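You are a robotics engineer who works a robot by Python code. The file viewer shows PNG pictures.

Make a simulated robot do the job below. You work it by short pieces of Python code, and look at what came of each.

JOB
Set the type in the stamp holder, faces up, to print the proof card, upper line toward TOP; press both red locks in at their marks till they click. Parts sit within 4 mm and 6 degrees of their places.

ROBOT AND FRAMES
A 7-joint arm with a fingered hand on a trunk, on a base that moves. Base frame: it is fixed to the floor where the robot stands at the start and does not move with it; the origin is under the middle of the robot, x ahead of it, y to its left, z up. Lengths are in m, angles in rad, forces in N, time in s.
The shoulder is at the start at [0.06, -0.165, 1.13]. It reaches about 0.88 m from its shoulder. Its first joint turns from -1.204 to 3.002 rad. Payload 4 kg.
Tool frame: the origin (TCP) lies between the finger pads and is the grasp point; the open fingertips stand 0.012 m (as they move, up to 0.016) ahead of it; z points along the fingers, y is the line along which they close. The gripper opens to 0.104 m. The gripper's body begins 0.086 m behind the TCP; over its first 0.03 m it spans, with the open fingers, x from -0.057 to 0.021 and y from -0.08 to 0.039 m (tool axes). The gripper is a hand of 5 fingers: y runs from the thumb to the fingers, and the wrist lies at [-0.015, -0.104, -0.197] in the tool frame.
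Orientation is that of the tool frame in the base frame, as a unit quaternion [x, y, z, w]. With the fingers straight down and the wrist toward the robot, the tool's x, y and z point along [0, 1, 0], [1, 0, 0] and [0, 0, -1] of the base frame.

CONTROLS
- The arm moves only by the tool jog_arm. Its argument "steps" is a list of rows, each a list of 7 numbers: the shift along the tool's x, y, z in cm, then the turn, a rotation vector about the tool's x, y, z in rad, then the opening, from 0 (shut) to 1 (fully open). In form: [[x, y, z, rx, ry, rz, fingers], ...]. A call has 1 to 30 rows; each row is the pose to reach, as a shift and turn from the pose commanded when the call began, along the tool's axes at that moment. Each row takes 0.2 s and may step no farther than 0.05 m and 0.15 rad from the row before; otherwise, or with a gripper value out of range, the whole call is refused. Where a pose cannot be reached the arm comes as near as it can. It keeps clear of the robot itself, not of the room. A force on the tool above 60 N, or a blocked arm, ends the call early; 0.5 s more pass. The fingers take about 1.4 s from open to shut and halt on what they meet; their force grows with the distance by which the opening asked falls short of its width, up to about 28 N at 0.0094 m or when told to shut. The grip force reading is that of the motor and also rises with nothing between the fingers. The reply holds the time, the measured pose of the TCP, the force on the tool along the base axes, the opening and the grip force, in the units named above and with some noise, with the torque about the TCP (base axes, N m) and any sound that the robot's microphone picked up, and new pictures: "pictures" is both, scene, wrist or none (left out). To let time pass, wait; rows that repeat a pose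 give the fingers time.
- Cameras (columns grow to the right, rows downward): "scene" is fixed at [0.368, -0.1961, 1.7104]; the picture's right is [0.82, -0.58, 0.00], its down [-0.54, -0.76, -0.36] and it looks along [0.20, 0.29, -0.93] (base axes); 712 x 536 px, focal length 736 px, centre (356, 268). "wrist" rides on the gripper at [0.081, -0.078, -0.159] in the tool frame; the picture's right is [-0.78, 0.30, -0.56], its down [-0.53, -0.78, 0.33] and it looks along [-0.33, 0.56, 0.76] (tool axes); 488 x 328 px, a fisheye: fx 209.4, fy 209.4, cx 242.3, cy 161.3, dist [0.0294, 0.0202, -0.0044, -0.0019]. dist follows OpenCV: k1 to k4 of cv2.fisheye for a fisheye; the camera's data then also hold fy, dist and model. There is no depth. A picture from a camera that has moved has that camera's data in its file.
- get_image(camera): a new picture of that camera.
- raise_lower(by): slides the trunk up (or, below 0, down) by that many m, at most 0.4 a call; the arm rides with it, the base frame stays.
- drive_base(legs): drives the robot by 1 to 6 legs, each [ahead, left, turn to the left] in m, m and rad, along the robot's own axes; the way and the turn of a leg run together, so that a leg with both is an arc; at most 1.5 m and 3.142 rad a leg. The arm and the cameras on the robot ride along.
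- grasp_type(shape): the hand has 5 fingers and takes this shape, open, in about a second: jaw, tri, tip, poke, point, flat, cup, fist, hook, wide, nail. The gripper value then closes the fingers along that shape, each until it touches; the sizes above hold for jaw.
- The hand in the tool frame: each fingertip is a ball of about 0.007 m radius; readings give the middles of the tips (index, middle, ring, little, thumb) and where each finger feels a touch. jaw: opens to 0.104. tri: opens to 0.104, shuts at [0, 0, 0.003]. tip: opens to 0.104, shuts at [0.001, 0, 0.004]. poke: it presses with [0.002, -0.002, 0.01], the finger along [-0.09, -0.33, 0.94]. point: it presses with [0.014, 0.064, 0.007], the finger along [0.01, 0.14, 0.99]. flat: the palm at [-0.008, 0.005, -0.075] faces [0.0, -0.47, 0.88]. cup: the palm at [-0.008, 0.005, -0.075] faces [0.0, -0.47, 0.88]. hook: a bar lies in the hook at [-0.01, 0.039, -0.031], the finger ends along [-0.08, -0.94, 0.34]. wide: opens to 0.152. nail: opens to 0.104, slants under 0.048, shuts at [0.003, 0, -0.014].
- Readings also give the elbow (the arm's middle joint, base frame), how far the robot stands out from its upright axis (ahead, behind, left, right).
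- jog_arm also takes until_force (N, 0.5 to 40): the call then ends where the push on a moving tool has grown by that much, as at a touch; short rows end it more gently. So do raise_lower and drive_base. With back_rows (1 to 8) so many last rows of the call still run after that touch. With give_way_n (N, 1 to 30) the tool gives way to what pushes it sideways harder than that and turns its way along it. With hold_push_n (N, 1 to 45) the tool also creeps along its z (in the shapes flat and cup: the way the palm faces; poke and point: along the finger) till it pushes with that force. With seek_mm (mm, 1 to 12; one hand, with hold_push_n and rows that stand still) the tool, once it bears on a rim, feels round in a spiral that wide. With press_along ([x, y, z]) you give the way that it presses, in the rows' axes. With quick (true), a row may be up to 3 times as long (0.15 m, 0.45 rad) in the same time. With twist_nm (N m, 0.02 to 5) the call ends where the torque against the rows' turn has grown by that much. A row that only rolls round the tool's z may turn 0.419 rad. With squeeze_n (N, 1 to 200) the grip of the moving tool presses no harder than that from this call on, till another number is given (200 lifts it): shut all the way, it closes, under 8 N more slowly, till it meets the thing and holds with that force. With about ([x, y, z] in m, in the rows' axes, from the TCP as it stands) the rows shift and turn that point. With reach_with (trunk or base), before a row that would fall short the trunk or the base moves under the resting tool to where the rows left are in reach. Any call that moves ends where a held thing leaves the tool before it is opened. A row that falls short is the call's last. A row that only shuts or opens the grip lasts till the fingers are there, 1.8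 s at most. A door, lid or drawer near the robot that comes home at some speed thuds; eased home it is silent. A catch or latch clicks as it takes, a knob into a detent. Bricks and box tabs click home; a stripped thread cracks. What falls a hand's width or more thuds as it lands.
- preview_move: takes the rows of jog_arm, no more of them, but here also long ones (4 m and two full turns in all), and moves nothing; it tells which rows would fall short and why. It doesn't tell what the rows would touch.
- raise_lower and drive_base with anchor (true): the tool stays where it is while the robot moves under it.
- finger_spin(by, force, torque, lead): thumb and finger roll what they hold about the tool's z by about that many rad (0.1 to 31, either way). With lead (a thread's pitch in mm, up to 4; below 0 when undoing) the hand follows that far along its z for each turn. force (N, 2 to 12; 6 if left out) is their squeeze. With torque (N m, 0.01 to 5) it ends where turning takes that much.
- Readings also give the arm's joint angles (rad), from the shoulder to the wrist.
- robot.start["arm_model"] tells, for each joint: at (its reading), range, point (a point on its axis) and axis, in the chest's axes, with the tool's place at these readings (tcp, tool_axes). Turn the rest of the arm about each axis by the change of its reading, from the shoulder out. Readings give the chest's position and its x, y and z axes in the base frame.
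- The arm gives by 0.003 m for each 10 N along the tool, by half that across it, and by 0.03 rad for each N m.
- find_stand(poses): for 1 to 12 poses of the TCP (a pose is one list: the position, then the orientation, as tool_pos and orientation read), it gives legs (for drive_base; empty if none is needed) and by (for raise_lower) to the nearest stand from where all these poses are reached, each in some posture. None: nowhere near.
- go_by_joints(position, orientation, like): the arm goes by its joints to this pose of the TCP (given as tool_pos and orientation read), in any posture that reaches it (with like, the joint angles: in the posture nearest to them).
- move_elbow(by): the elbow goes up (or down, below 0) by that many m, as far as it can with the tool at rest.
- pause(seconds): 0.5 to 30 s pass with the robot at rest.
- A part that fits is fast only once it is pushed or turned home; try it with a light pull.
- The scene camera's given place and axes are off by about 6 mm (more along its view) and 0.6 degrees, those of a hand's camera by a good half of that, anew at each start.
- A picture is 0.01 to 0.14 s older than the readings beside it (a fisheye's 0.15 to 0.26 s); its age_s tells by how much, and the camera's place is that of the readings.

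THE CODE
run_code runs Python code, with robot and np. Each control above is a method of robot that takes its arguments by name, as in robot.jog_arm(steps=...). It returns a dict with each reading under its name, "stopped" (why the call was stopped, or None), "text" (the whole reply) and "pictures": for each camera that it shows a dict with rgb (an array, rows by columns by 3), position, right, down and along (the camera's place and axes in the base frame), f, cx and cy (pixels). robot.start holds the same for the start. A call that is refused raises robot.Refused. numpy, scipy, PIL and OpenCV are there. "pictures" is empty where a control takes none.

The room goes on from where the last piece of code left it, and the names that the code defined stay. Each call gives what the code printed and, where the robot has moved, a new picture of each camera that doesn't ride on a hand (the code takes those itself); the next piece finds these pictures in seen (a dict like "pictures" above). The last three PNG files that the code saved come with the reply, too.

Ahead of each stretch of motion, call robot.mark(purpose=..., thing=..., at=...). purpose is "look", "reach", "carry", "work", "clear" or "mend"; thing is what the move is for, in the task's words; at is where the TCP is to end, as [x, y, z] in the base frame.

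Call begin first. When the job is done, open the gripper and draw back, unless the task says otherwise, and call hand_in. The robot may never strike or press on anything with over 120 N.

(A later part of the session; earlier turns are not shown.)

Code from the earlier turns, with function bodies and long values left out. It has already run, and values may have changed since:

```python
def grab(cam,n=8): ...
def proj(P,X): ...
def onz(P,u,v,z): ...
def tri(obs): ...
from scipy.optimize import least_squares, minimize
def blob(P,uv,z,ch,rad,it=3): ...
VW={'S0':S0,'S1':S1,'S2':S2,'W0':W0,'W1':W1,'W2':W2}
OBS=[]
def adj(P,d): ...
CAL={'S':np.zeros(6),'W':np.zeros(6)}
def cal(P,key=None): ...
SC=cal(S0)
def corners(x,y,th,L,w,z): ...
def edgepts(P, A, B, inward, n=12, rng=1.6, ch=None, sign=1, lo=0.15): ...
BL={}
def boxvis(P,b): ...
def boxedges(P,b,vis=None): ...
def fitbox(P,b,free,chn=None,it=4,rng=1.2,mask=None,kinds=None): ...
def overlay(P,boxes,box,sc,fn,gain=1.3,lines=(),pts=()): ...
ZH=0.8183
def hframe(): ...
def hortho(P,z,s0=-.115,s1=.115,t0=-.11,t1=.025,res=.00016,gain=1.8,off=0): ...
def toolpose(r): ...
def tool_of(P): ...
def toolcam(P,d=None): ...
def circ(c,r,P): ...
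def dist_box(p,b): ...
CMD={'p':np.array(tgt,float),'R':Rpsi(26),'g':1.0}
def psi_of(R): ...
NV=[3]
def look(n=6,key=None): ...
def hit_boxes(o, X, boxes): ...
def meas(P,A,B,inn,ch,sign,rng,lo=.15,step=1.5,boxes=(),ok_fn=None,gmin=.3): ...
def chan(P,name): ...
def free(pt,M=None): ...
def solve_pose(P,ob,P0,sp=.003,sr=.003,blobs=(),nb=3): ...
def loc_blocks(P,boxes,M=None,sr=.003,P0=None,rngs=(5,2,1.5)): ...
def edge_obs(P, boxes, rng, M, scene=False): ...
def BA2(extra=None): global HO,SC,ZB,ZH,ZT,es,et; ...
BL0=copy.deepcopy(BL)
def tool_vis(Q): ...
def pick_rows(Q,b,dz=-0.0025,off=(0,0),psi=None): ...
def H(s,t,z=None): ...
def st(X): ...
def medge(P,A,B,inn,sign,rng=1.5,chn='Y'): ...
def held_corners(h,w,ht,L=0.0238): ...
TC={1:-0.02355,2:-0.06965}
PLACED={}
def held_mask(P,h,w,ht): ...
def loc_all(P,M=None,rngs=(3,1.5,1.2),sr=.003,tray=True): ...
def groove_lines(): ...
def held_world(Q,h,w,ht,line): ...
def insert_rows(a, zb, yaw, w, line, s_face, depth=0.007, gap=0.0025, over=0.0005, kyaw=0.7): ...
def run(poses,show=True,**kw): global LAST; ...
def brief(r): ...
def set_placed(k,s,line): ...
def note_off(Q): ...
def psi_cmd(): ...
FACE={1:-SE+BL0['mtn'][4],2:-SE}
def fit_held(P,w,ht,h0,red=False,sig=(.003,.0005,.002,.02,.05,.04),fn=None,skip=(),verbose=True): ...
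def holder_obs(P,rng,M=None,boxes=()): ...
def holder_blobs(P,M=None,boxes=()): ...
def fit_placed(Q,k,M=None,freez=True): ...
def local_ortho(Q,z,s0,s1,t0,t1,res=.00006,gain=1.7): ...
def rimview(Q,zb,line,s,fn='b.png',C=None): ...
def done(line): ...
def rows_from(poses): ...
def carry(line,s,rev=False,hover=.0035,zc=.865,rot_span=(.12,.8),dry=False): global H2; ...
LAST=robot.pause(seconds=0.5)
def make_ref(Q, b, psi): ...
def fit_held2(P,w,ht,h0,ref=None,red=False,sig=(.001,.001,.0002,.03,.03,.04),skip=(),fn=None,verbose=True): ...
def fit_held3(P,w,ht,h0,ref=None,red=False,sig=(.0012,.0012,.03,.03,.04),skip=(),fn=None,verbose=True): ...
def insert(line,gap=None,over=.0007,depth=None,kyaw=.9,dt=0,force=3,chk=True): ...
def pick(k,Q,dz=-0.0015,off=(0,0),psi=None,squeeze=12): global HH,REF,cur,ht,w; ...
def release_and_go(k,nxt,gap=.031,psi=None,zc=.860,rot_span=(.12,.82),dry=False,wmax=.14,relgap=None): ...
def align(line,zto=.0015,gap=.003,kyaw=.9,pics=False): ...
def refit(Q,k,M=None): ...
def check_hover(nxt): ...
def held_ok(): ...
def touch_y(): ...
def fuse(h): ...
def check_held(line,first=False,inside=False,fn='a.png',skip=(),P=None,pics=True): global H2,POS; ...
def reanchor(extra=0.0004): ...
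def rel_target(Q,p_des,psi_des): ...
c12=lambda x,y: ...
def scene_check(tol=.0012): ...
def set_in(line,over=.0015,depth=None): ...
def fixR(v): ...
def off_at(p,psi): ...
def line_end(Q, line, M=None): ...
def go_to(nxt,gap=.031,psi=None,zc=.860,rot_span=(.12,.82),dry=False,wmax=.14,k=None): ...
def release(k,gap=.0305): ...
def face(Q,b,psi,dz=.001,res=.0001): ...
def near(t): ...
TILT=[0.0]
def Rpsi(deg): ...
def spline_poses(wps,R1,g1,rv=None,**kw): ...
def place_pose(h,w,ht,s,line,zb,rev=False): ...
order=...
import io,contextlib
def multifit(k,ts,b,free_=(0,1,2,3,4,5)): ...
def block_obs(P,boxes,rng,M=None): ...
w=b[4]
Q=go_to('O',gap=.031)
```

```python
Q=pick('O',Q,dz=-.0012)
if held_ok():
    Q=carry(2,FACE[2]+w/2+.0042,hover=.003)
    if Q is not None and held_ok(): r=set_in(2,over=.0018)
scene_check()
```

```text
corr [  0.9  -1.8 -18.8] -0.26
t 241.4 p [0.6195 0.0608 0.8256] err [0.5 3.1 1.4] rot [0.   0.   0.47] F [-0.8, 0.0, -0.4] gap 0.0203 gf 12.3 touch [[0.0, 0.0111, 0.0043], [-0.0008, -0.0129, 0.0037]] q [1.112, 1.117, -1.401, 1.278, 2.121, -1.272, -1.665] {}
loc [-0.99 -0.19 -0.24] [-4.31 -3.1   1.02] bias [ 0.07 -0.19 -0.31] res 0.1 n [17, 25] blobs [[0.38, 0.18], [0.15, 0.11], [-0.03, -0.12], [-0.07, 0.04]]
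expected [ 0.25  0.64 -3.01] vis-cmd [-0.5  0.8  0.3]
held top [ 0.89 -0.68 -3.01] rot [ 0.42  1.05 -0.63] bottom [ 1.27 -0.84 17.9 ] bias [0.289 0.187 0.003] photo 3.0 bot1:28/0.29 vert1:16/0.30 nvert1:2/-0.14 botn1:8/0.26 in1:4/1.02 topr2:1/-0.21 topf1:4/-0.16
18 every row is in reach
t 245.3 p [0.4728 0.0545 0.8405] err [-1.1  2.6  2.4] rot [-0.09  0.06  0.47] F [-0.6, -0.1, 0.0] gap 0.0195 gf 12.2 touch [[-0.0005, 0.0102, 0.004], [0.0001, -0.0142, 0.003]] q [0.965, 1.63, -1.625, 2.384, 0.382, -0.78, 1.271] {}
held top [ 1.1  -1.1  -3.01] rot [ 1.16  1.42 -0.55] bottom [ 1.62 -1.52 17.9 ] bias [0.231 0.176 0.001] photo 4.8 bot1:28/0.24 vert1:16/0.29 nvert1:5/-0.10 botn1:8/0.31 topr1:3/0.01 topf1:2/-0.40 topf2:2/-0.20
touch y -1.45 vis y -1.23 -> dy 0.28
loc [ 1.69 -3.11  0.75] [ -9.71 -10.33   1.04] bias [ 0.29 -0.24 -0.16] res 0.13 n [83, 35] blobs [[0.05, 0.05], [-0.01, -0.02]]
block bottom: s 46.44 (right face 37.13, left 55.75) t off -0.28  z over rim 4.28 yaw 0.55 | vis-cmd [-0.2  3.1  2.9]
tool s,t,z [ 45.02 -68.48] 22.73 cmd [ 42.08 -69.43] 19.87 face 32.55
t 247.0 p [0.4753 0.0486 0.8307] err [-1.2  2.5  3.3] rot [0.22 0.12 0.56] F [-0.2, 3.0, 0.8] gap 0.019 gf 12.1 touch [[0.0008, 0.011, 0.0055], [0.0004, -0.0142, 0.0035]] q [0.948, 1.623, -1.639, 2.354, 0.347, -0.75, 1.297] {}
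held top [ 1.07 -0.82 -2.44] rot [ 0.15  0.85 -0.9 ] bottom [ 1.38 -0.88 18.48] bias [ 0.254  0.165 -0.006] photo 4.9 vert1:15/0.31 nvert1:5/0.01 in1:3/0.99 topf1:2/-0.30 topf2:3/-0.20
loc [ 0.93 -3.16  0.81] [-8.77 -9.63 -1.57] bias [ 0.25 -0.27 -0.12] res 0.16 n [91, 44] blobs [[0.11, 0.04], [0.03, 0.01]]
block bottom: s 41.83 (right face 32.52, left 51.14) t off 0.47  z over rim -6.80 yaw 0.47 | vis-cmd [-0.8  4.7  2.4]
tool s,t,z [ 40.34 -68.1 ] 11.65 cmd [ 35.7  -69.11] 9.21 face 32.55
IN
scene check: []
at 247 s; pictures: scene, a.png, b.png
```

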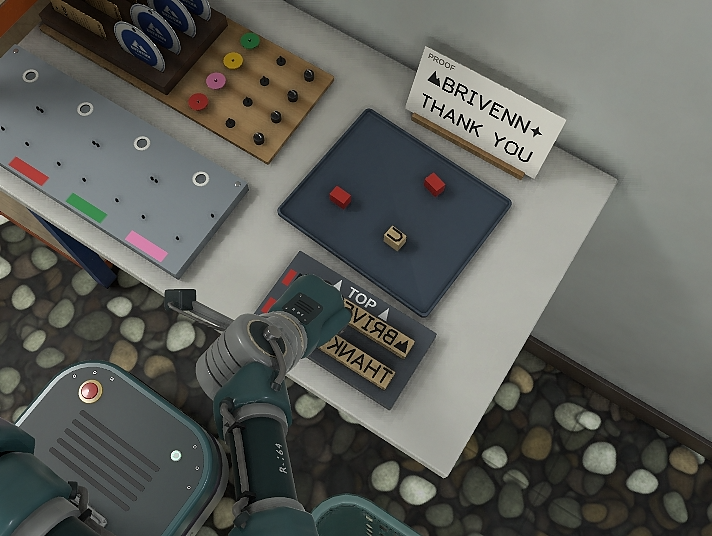

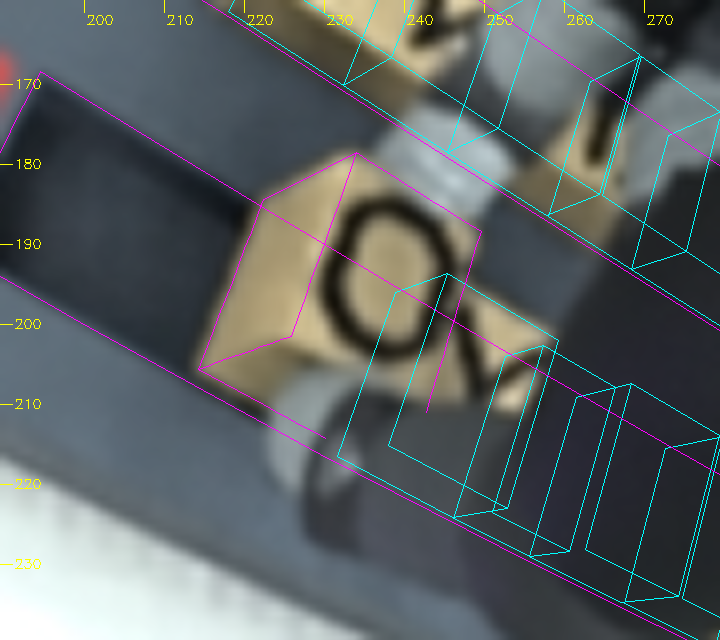

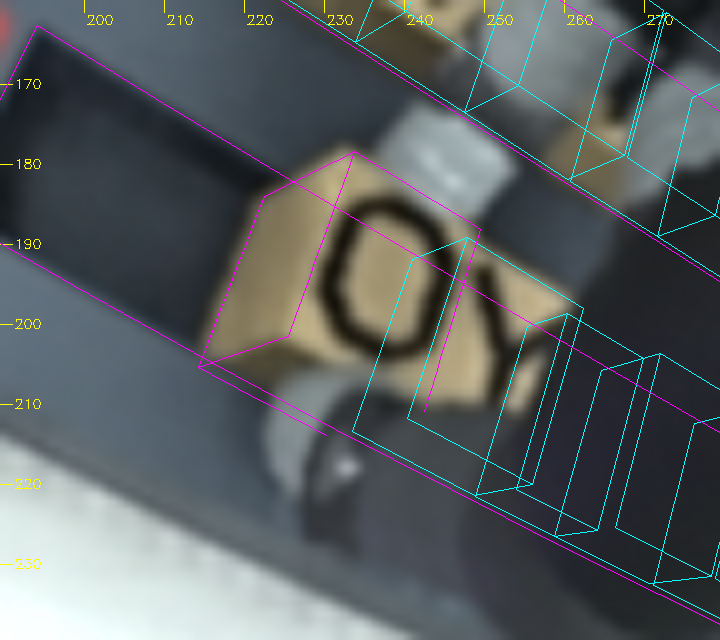

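```python
done(2); release('O',.031)
Q=go_to('U',gap=.031); scene_check()
try: line_end(Q,1); line_end(Q,2)
except Exception as ex: print(ex)
QU=Q
# refine the board marks from well located earlier views
keep=dict(BL); keepP=dict(PLACED); order+=[('blank',213.2),('Y',227.6),('O',241.4)]
ks=[k for k in VW if 'read' in VW[k]]; obs={'ring4':[],'bpink':[]}
for t in(49.6,60.4,74.2,86.0,98.5,114.4,134.5,146.6,161.2,175.1,187.9,80.7,68.1,25.0):
    gone=[a for a,tt in order if tt<t]; BL.clear(); BL.update({k:v for k,v in BL0.items() if k not in gone and k[0]!='L'}); PLACED.clear(); PLACED.update({k:v for k,v in keepP.items() if k in gone[:-1]})
    P_=VW[near(t)]
    with contextlib.redirect_stdout(io.StringIO()): Qx=loc_all(P_,held_mask(P_,np.array([0,0,-.002,0,0,0]),.021,.021),rngs=(4,1.5,1.2))
    for k,chn,rad in(('ring4','white',.017),('bpink','pink',.04)):
        X=CAL['X'][k]; uv=proj(Qx,X+rad*.9*np.array([[np.cos(a),np.sin(a),0] for a in np.arange(0,6.28,.5)]))
        if uv.min()>3 and uv[:,1].max()<324 and np.hypot(uv[:,0]-242,uv[:,1]-161).max()<238 and uv[:,0].max()<230: obs[k].append((Qx,*blob(Qx,proj(Qx,X),X[2],chn,rad)))
BL.clear(); BL.update(keep); PLACED.clear(); PLACED.update(keepP)
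for k,o in obs.items():
    o=o+[(SC,*[u for kk,v,u in OBS if kk==k and v=='S0'][0])]; X,e=tri(o); print(k,CAL['X'][k],X,np.round(np.array(e)*1e3,2))
    obs[k]=X
```

```text
17 every row is in reach
t 251.8 p [0.6421 0.0866 0.8464] err [-0.6  2.9  2.5] rot [ 0.13 -0.1   0.13] F [0.3, 0.5, -0.4] gap 0.0329 gf 0.1 touch None q [1.147, 1.079, -1.377, 1.269, 2.094, -1.216, -1.497] {}
loc [-1.49 -0.15 -1.94] [-7.76 -1.55  2.11] bias [ 0.32 -0.06  0.29] res 0.21 n [91, 25] blobs [[0.04, 0.52], [-0.11, 0.58], [-0.38, 0.13], [-0.03, -0.03]]
refit [-0.54 -0.28] -0.68 62
updated
tool [0.6419 0.0846 0.8466] 105.47 block in tool [ 0.2 -0.3 19.1] vis-cmd [-0.8  0.9  2.7]
scene check: ['L2?']
line 1 star left face 70.12 model 68.72 n=21
line 2 O left face 48.27 model 51.17 n=17
ring4 [0.4764 0.3069 0.8201] [0.4762 0.3061 0.8212] [0.62 0.48 0.25 0.28 1.16 0.15]
bpink [0.3667 0.2618 0.8201] [ 0.3634 -0.225   1.7616] [0.]
at 252 s; pictures: scene, a.png
```

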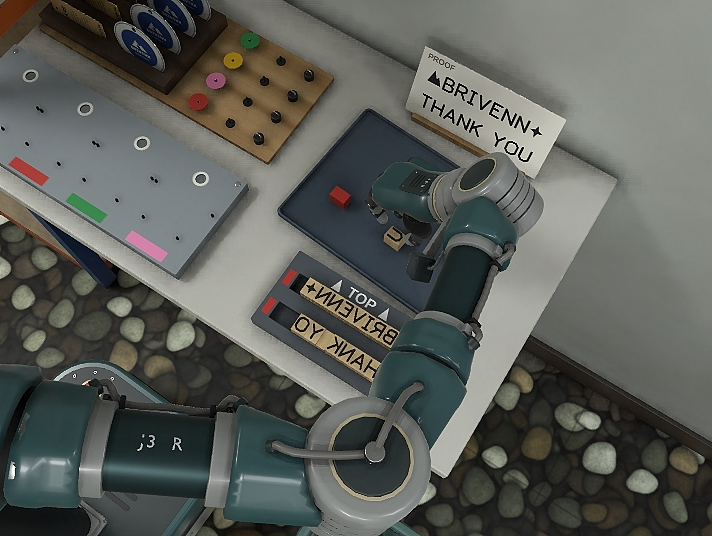

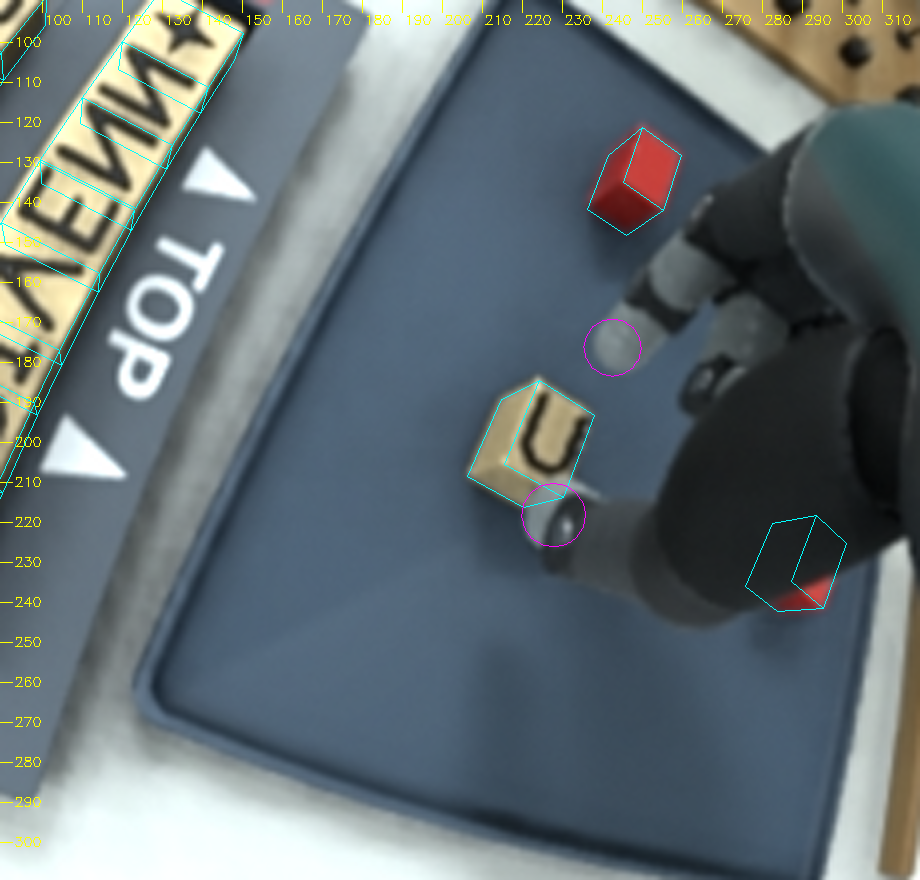

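```python
RING=obs['ring4']
def solve_pose(P,ob,P0,sp=.003,sr=.003,blobs=(),nb=3):
    X=np.vstack([o[0] for o in ob]); pt=np.vstack([o[1] for o in ob]); nn=np.vstack([o[2] for o in ob]); cl=np.concatenate([[o[3]]*len(o[0]) for o in ob])
    def f(x):
        Q=adj(P0,x[:6]); r=((proj(Q,X)-pt)*nn).sum(1)-x[6:][cl]
        return np.r_[r/.3,x[:3]/sp,x[3:6]/sr,(x[6:]-[.23,-.15,-.12])/.1,np.concatenate([(proj(Q,Xb)-u)/(.25 if Xb is RING else .07) for Xb,u in blobs]) if blobs else []]
    s=least_squares(f,np.zeros(6+nb),loss='soft_l1',x_scale=[.001]*6+[.3]*nb)
    return adj(P0,s.x[:6]),s.x,np.median(abs(s.fun[:len(X)]))*.3,len(X)
_hb=holder_blobs
def holder_blobs(P,M=None,boxes=()):
    out=_hb(P,M,boxes); uv=proj(P,RING+.014*np.array([[np.cos(a),np.sin(a),0] for a in np.arange(0,6.28,.5)]))
    if uv.min()>3 and uv[:,1].max()<324 and np.hypot(uv[:,0]-242,uv[:,1]-161).max()<238 and uv[:,0].max()<230:
        u=blob(P,proj(P,RING),RING[2],'white',.017)
        if np.linalg.norm(u-proj(P,RING))<5: out.append((RING,u))
    return out
_bo=block_obs
def block_obs(P,boxes,rng,M=None):
    at_holder=st(CMD['p'])[1]<0
    return _bo(P,{k:v for k,v in boxes.items() if not(at_holder and k[0]=='L')},rng,M)
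Q=pick('U',QU,dz=-.0008)
if held_ok():
    Q=carry(2,FACE[2]+w/2+.0042,hover=.003)
    if Q is not None and held_ok(): r=set_in(2,over=.002)
scene_check()
```

```text
corr [  0.   -0.7 -19.9] -0.76
t 254.4 p [0.6429 0.0852 0.8258] err [0.1 2.2 1.8] rot [ 0.13 -0.1   0.43] F [0.2, 0.6, 0.9] gap 0.0217 gf 12.6 touch [[0.0015, 0.0128, 0.0034], [0.0002, -0.0111, 0.0036]] q [1.107, 1.059, -1.374, 1.234, 2.098, -1.19, -1.527] {}
loc [-1.62 -0.62  0.15] [-6.68  0.25  1.01] bias [ 0.12 -0.16 -0.01] res 0.19 n [60, 26] blobs [[0.24, 0.33], [-0.03, 0.32], [-0.16, -0.03], [0.18, 0.02]]
expected [ 0.86  0.05 -3.48] vis-cmd [-0.   1.3  0. ]
held top [ 1.    1.4  -3.48] rot [ 0.26  0.34 -2.27] bottom [ 1.13  1.3  17.44] bias [0.199 0.153 0.001] photo 2.5 bot1:28/0.20 vert1:15/0.20 nvert1:10/0.26 botn1:5/-0.20 botn2:3/0.30 topf1:3/-0.20 topf2:10/-0.15
18 every row is in reach
t 258.3 p [0.4636 0.0691 0.84  ] err [-0.9  1.3  2.8] rot [0.13 0.19 0.47] F [0.3, -0.2, 0.2] gap 0.0213 gf 12.3 touch [[0.0001, 0.0135, 0.004], [0.0, -0.0115, 0.0024]] q [0.873, 1.585, -1.55, 2.417, 0.335, -0.852, 1.333] {}
held top [ 0.87  1.05 -3.48] rot [ 1.39  0.14 -0.3 ] bottom [ 0.92  0.54 17.44] bias [ 0.224  0.074 -0.004] photo 2.2 bot1:28/0.25 vert1:16/0.25 nvert1:11/0.20 botn1:3/-0.21 botn2:4/0.04 topf2:15/-0.20
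touch y 0.93 vis y 0.88 -> dy 0.41
loc [ 0.45 -1.99  1.81] [-1.17 -0.88  0.65] bias [ 0.23 -0.25 -0.13] res 0.07 n [0, 16] blobs [[-0.05, 0.04], [0.05, -0.05], [0.06, -0.11]]
block bottom: s 65.00 (right face 56.27, left 73.72) t off -1.02  z over rim 2.90 yaw -0.18 | vis-cmd [-1.1  4.1  2.1]
tool s,t,z [ 64.46 -71.55] 21.19 cmd [ 60.27 -72.11] 19.04 face 51.17
t 259.0 p [0.4652 0.0676 0.8384] err [-1.1  1.4  2.6] rot [0.13 0.19 0.31] F [-0.4, 0.3, 0.3] gap 0.0213 gf 12.4 touch [[0.0005, 0.0129, 0.0037], [-0.0003, -0.0107, 0.0028]] q [0.873, 1.588, -1.55, 2.409, 0.337, -0.84, 1.328] {}
held top [ 0.46  1.49 -2.63] rot [ 1.43  0.26 -0.28] bottom [ 0.55  0.97 18.28] bias [ 0.258  0.134 -0.001] photo 2.2 bot1:27/0.30 vert1:16/0.30 nvert1:10/0.19 botn1:3/-0.20 botn2:5/0.20 topf2:17/-0.10
loc [-1.06 -1.63  1.06] [-1.46 -0.61  2.36] bias [ 0.23 -0.24 -0.15] res 0.06 n [0, 19] blobs [[-0.05, 0.04], [0.04, -0.05], [0.11, -0.13]]
block bottom: s 62.45 (right face 53.72, left 71.17) t off -0.09  z over rim 1.58 yaw -0.12 | vis-cmd [-1.   3.6  2.2]
tool s,t,z [ 61.83 -70.64] 19.87 cmd [ 58.17 -71.09] 17.64 face 51.17
t 260.6 p [0.4675 0.066  0.829 ] err [-0.6  4.   0.9] rot [0.29 0.22 0.36] F [-1.7, 2.3, 1.0] gap 0.0212 gf 12.2 touch [[-0.0004, 0.0127, 0.0035], [0.001, -0.0112, 0.003]] q [0.857, 1.581, -1.56, 2.384, 0.311, -0.813, 1.34] {}
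held top [ 0.92  1.43 -2.63] rot [ 1.59  0.67 -0.3 ] bottom [ 1.16  0.85 18.28] bias [0.243 0.071 0.001] photo 2.4 vert1:16/0.30 nvert1:7/0.11 in1:1/0.20 topf2:14/-0.30
loc [-1.63 -1.05  0.43] [-3.13 -0.63  1.78] bias [ 0.23 -0.22 -0.12] res 0.08 n [0, 19] blobs [[-0.02, 0.02], [0.03, -0.05], [0.08, -0.13]]
block bottom: s 60.16 (right face 51.44, left 68.88) t off 0.32  z over rim -6.43 yaw -0.08 | vis-cmd [-1.2  5.2  2. ]
tool s,t,z [ 58.94 -70.11] 11.85 cmd [ 53.62 -70.92] 9.86 face 51.17
IN
scene check: []
at 261 s; pictures: scene, a.png, b.png
```

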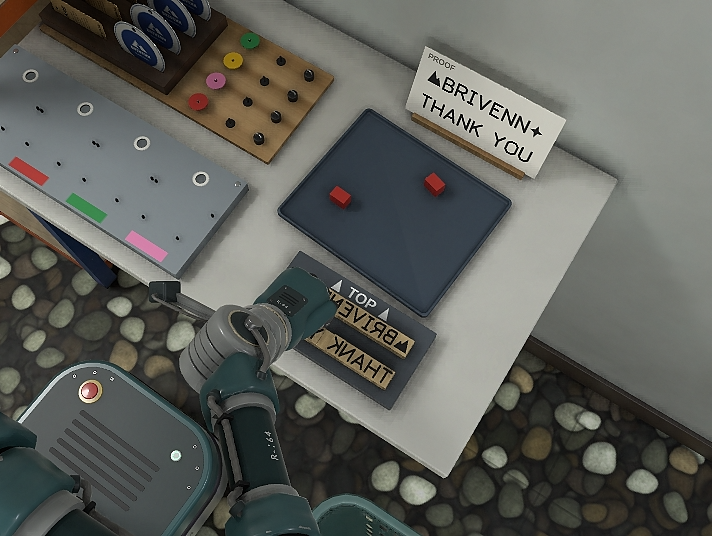

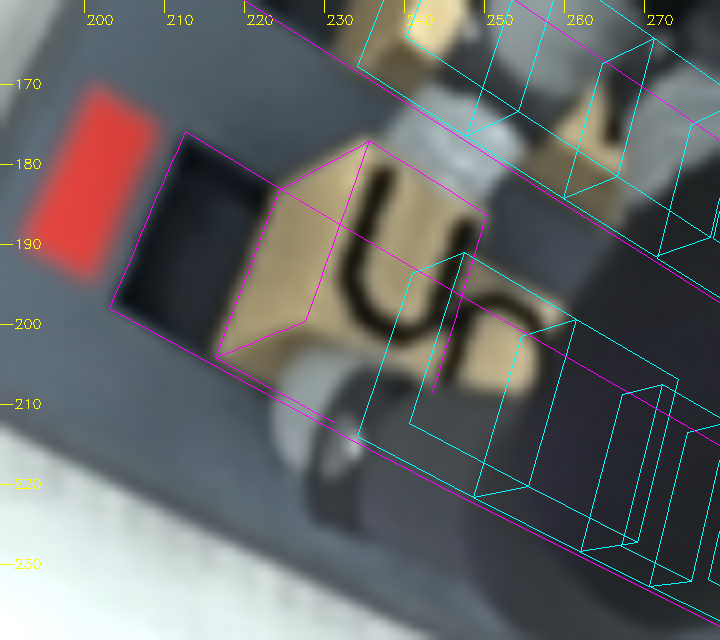

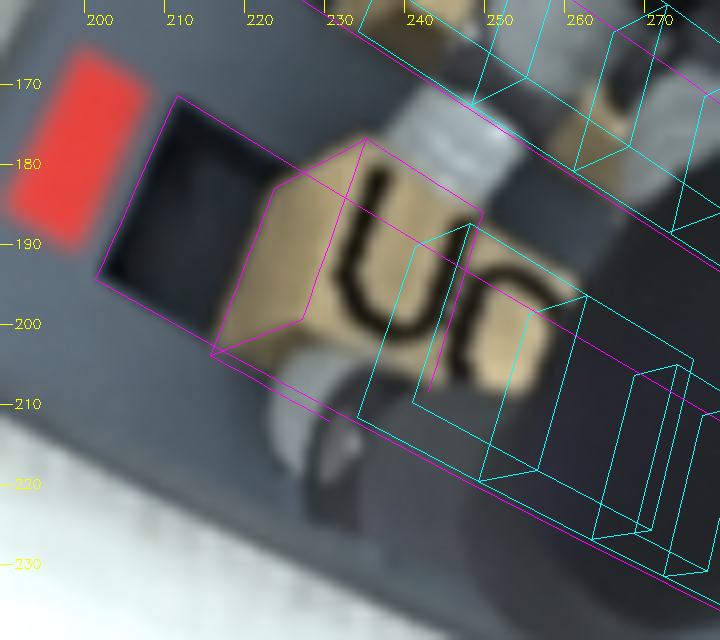

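```python
import inspect
S=grab('scene',4)
from PIL import Image
Image.fromarray(np.clip(S['rgb'],0,255).astype(np.uint8)).resize((1424,1072),Image.LANCZOS).save('s.png')
P=look()
Image.fromarray(np.clip(P['rgb'],0,255).astype(np.uint8)).resize((1464,984),Image.LANCZOS).save('w.png')
print(LAST['text'])
print(BL, PLACED)
```

```text
time: 260.6
tool_pos: [0.4675, 0.066, 0.829]
orientation: [0.561, 0.828, 0.001, -0.003]
wrist_force: [-1.7, 2.3, 1.0]
ft_torque: [0.01, 0.04, 0.01]
finger_gap: 0.0212
gripper_force: 12.2
shape: tip
fingertips: [[-0.0005, 0.017, 0.0036], [-0.0074, -0.0023, -0.059], [-0.0256, -0.0044, -0.0645], [-0.0367, -0.0048, -0.0712], [0.0011, -0.0158, 0.003]]
touch: [[-0.0004, 0.0127, 0.0035], -, -, -, [0.001, -0.0112, 0.003]]
joint angles: [0.857, 1.581, -1.56, 2.384, 0.311, -0.813, 1.34]
elbow: [0.2808, -0.2496, 1.1807]
joints allow a turn about the tool's z of: [1.745, -0.349]
trunk travel left (down, up): [-0.688, 0.222]
robot x, y, heading: [0.0375, 0.197, 0.358]
stands out: [0.402, 0.24, 0.24, 0.577]
chest position: [0.038, 0.1938, 1.193]
chest axes: [[0.9364, 0.351, -0.0007], [-0.351, 0.9364, 0.0029], [0.0017, -0.0025, 1.0]]
{'L1': array([  0.6169,   0.1759, 107.385 ,   0.0239,   0.0158,   0.8263,   0.8065]), 'L2': array([ 0.7343,  0.1179, 94.1931,  0.0239,  0.0158,  0.8263,  0.8065])} {'mtn': array([ 0.5611, -0.041 , 22.1004,  0.0237,  0.0205,  0.8301,  0.8092]), 'B': array([ 0.554 , -0.0236, 22.1004,  0.0237,  0.0171,  0.8301,  0.8092]), 'R': array([ 0.5475, -0.0075, 22.1004,  0.0237,  0.0175,  0.8301,  0.8092]), 'T': array([ 0.5192, -0.0602, 22.1004,  0.0237,  0.0163,  0.8301,  0.8092]), 'H': array([ 0.5127, -0.0443, 22.1004,  0.0237,  0.0181,  0.8301,  0.8092]), 'A': array([ 0.5058, -0.0272, 22.1004,  0.0237,  0.0189,  0.8301,  0.8092]), 'N1':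 array([ 0.4989, -0.0103, 22.1004,  0.0237,  0.0178,  0.8301,  0.8092]), 'I': array([ 0.542 ,  0.006 , 22.1004,  0.0237,  0.0117,  0.8301,  0.8092]), 'V': array([ 0.5364,  0.0198, 22.1004,  0.0237,  0.0183,  0.8301,  0.8092]), 'E': array([ 0.53  ,  0.0357, 22.1004,  0.0237,  0.016 ,  0.8301,  0.8092]), 'N3': array([ 0.5234,  0.0518, 22.1004,  0.0237,  0.0178,  0.8301,  0.8092]), 'N2': array([ 0.5167,  0.0683, 22.1004,  0.0237,  0.0178,  0.8301,  0.8092]), 'star': array([ 0.5099,  0.0852, 22.1004,  0.0237,  0.0187,  0.8301,  0.8092]), 'K': array([ 0.4922,  0.0062, 22.1004,  0.0237,  0.0165,  0.8301,  0.8092]), 'blank': array([ 0.4866,  0.0198, 22.1004,  0.0239,  0.0128,  0.8267,  0.8092]), 'Y': array([ 0.4807,  0.0345, 22.1004,  0.0237,  0.0184,  0.8301,  0.8092]), 'O': array([ 0.4737,  0.0516, 22.1004,  0.0237,  0.0186,  0.8301,  0.8092])}
at 261 s; pictures: s.png, w.png
```

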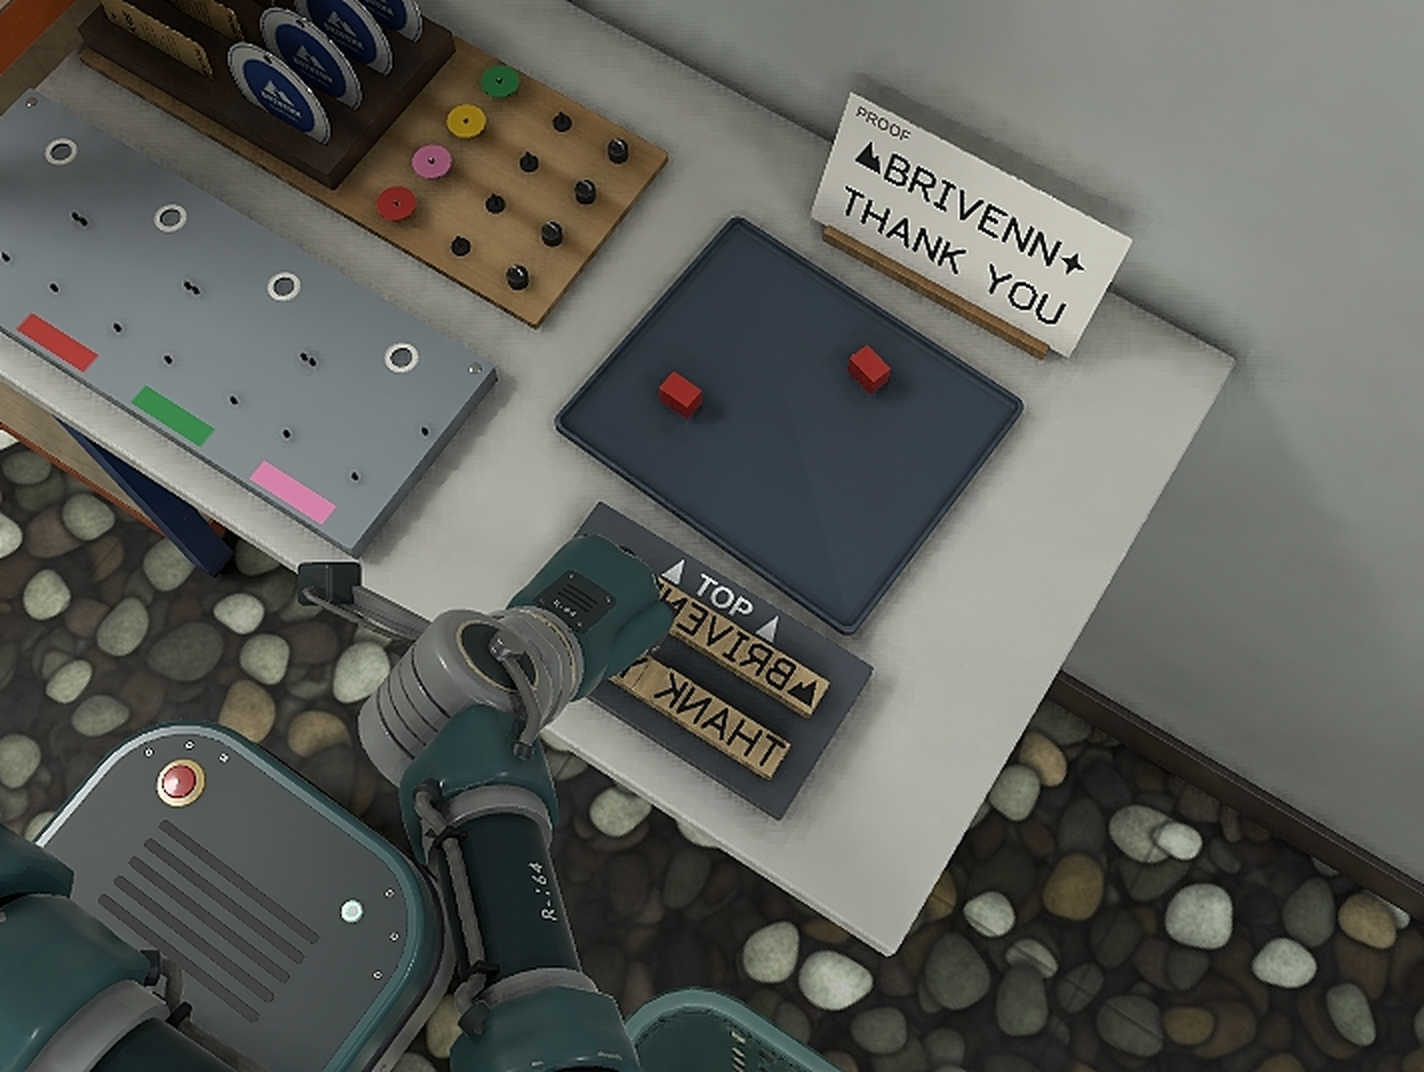

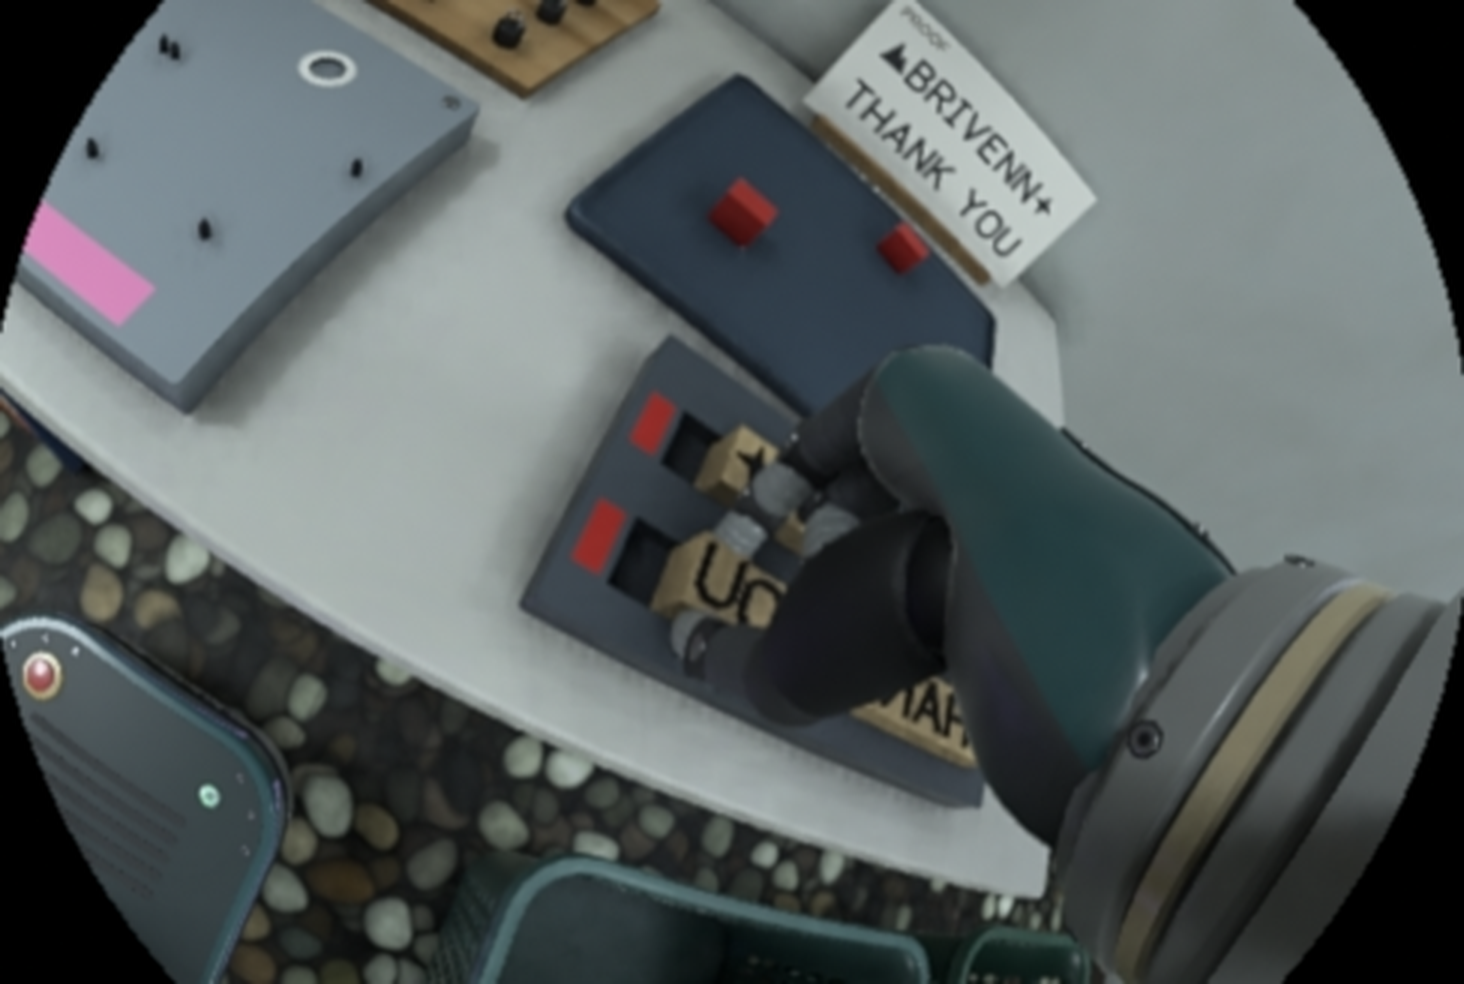

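```python
done(2); print(FACE)
r=release('U',.031)
Q=go_to('L1',gap=.031)
scene_check()
P=VW['W%d'%(NV[0]-1)]
Image.fromarray(np.clip(P['rgb']*1.2,0,255).astype(np.uint8)).resize((1464,984),Image.LANCZOS).save('w.png')
```

```text
{1: np.float64(0.06872011417484938), 2: np.float64(0.06861723521742574)}
18 every row is in reach
t 265.9 p [0.6149 0.1768 0.847 ] err [-2.2  2.5  2.5] rot [-0.11 -0.02  0.33] F [-0.6, 0.0, -0.4] gap 0.0318 gf 0.1 touch None q [1.091, 0.965, -1.293, 1.403, 1.946, -1.162, -1.285] {}
loc [ 1.63  0.76 -2.07] [-2.95 -3.08  0.77] bias [ 0.13 -0.22 -0.08] res 0.11 n [97, 28] blobs [[0.3, 0.12], [0.26, 0.13], [-0.5, -0.66], [0.25, 0.37]]
refit [-0.07 -0.05] 0.08 67
tool [0.6164 0.1753 0.8463] 107.97 block in tool [-0.7  0.5 20. ] vis-cmd [-0.7  1.   1.8]
scene check: ['L2?']
at 266 s; pictures: scene, a.png, w.png
```

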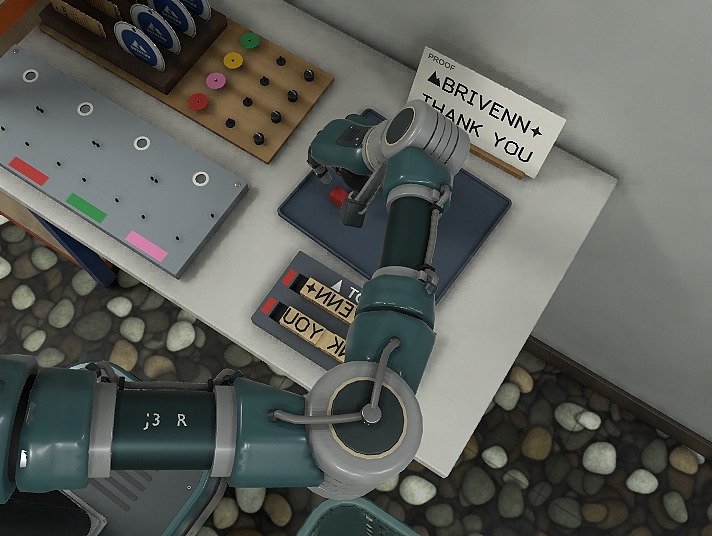

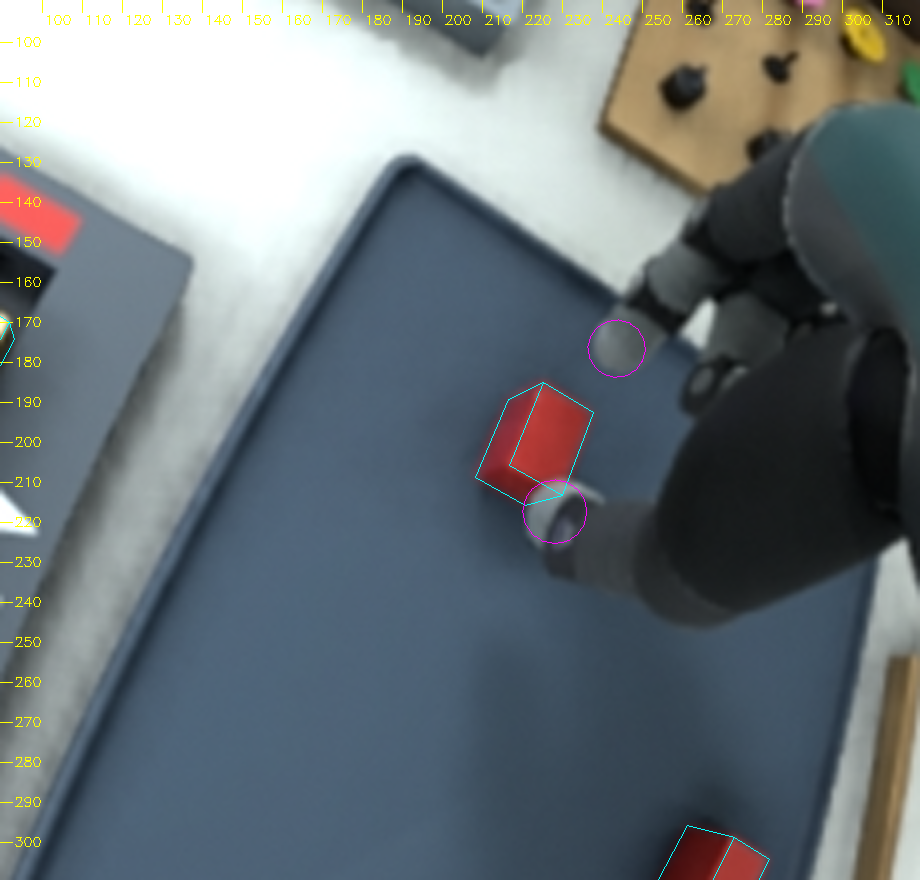

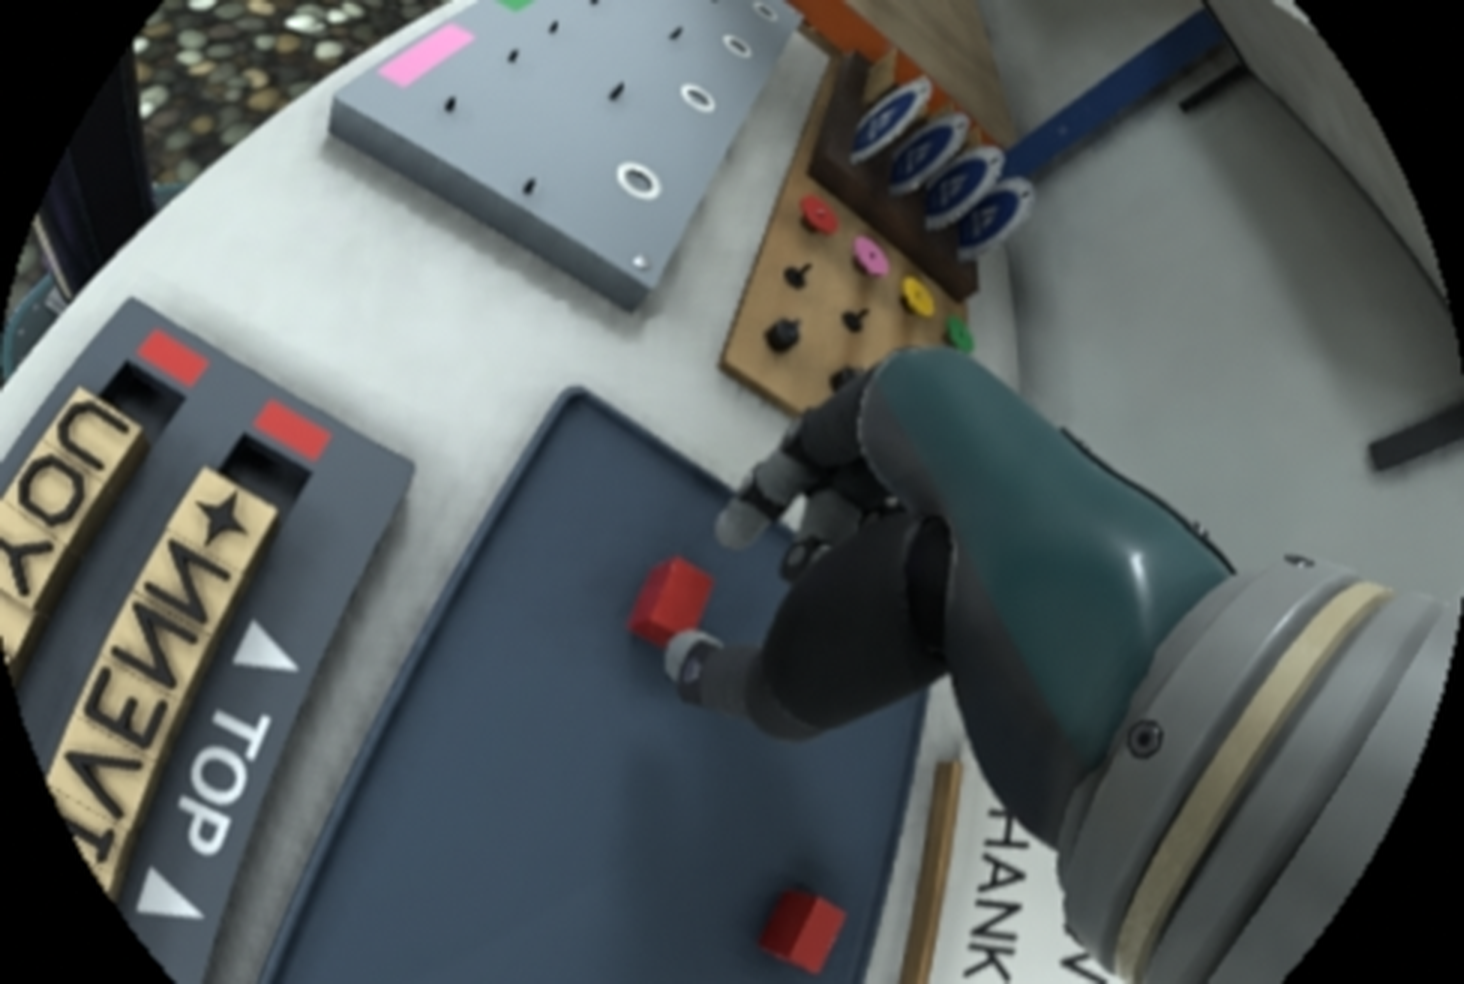

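```python
Sx=cal(grab('scene',12))
a=hortho(Sx,0.8301,s0=.03,s1=.115,t0=-.095,t1=0,res=.00014,gain=1.5)
b=hortho(Sx,ZH,s0=.03,s1=.115,t0=-.095,t1=0,res=.00014,gain=2.2)
Image.fromarray(np.hstack([a,b])).save('a.png')
a=hortho(Q,0.8301,s0=.03,s1=.115,t0=-.095,t1=0,res=.00014,gain=1.3)
b=hortho(Q,ZH,s0=.03,s1=.115,t0=-.095,t1=0,res=.00014,gain=2.2)
Image.fromarray(np.hstack([a,b])).save('b.png')
for PP,nm in((Sx,'scene'),(Q,'wrist')):
    for line in (1,2):
        s=FACE[line]
        A,B=H(s,TC[line]-.010,.8301),H(s,TC[line]+.010,.8301)
        X,pt,nn=meas(PP,A,B,H(s-.01,TC[line],.8301),chan(PP,'R'),1,3,step=.7,gmin=4)
        v=[st(onz(PP,*(u+n_*.2),.8301))[0] for u,n_ in zip(pt,nn)]
        print(nm,line,np.round(np.array(v)*1e3,1), 'cam s',st(PP['position']))
Qpick=Q
```

```text
scene 1 [69.2 69.2 69.1 69.1 69.1 69.1 69.1 69.2 69.1 69.1 69.1 69.1 69.  69.1 69.2 69.2 69.2 69.2 69.1 69.1 69.1] cam s [-0.1504 -0.2666]
scene 2 [68.9 69.  69.1 69.3 69.1 69.1 69.3 65.1 65.1 65.  64.9 69.3 69.3 65.  65.1 65.1 65.  65.  69.3 69.3 65.1 69.3] cam s [-0.1504 -0.2666]
wrist 1 [69.3 69.4 69.4 69.4 69.4 69.4 69.4 69.4 69.3 69.3 69.3 69.3 69.4 69.4 69.5 69.4 69.3 69.3 69.3 69.3 69.3 69.3 69.3 69.3 69.3 69.2 69.2 69.2 69.3 69.3 69.3 69.3 69.2] cam s [0.0296 0.0283]
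wrist 2 [69.1 69.2 69.3 69.3 69.3 69.3 69.4 69.4 69.4 69.4 69.4 69.4 69.4 69.4 69.4 69.4 69.4 69.4 69.4 69.4 69.3 69.3 69.3 69.4 69.4 69.4 69.4 69.3 69.3] cam s [0.0296 0.0283]
at 266 s; pictures: a.png, b.png
```

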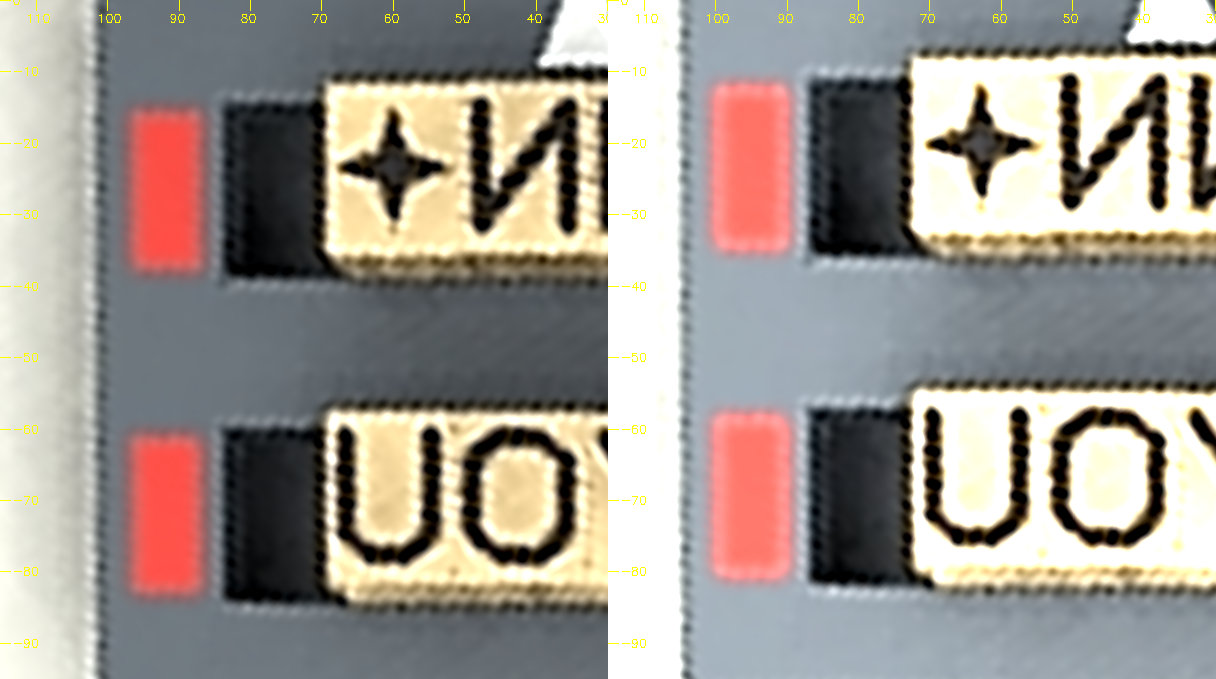

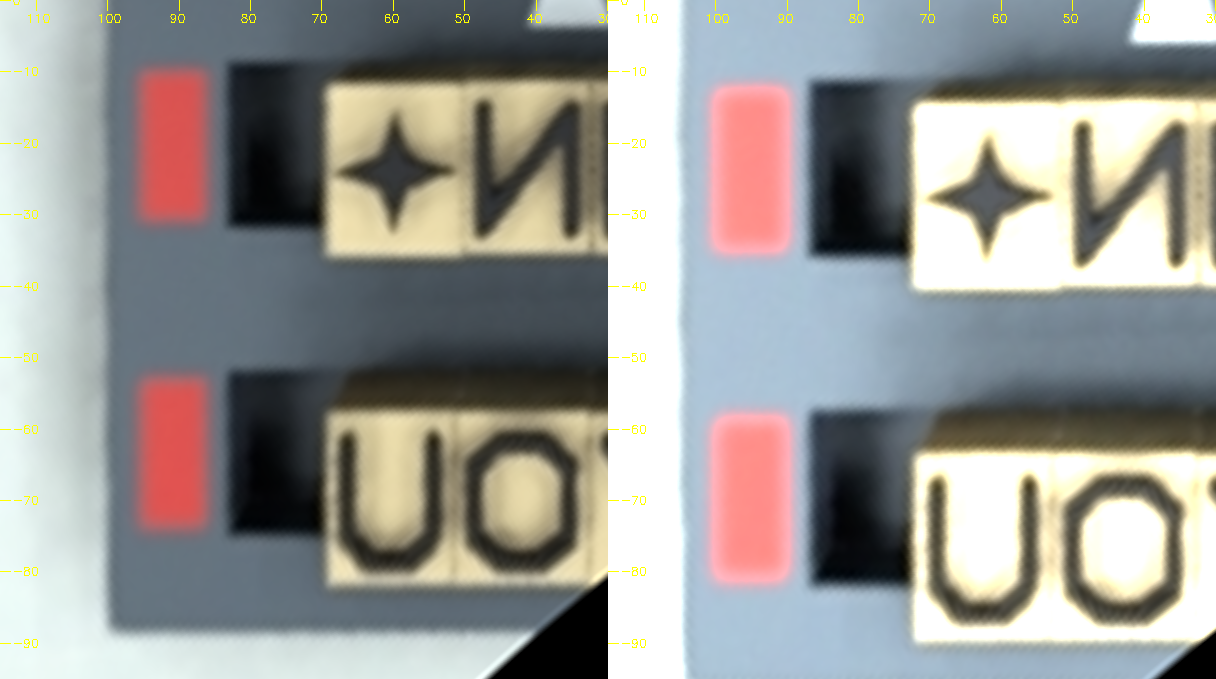

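```python
FACE[1]=.0692; FACE[2]=.0692
Q=pick('L1',Qpick,dz=-.001)
print(held_ok(), touch_y())
```

```text
corr [  0.6   0.3 -21. ] -0.59
t 268.3 p [0.6165 0.1769 0.8262] err [-1.2  2.3  2.7] rot [-0.13  0.1   0.45] F [0.2, -0.1, -0.2] gap 0.0224 gf 12.0 touch [[0.0004, 0.012, 0.0031], [0.0004, -0.0121, 0.0013]] q [1.058, 0.946, -1.292, 1.37, 1.941, -1.136, -1.311] {}
loc [-0.75  0.55  1.64] [-4.3  -0.49 -0.19] bias [-0.1  -0.24 -0.09] res 0.1 n [47, 68] blobs [[0.42, 0.19], [0.13, 0.08], [-0.25, -0.31], [0.77, -0.06]]
expected [ 0.43 -0.3  -1.83] vis-cmd [-0.5  1.7  1. ]
held top [ 0.84  0.42 -1.83] rot [-1.67 -1.75 -1.48] bottom [ 0.25  1.   17.91] bias [ 0.257 -0.002  0.   ] photo None bot1:27/0.19 vert1:13/0.40 nvert1:10/0.19 botn2:6/-0.31 in1:10/0.21 topr1:22/0.30 topf1:3/0.21 topf2:16/-0.28
True -4.99999999999997e-05
at 268 s; pictures: scene, b.png
```

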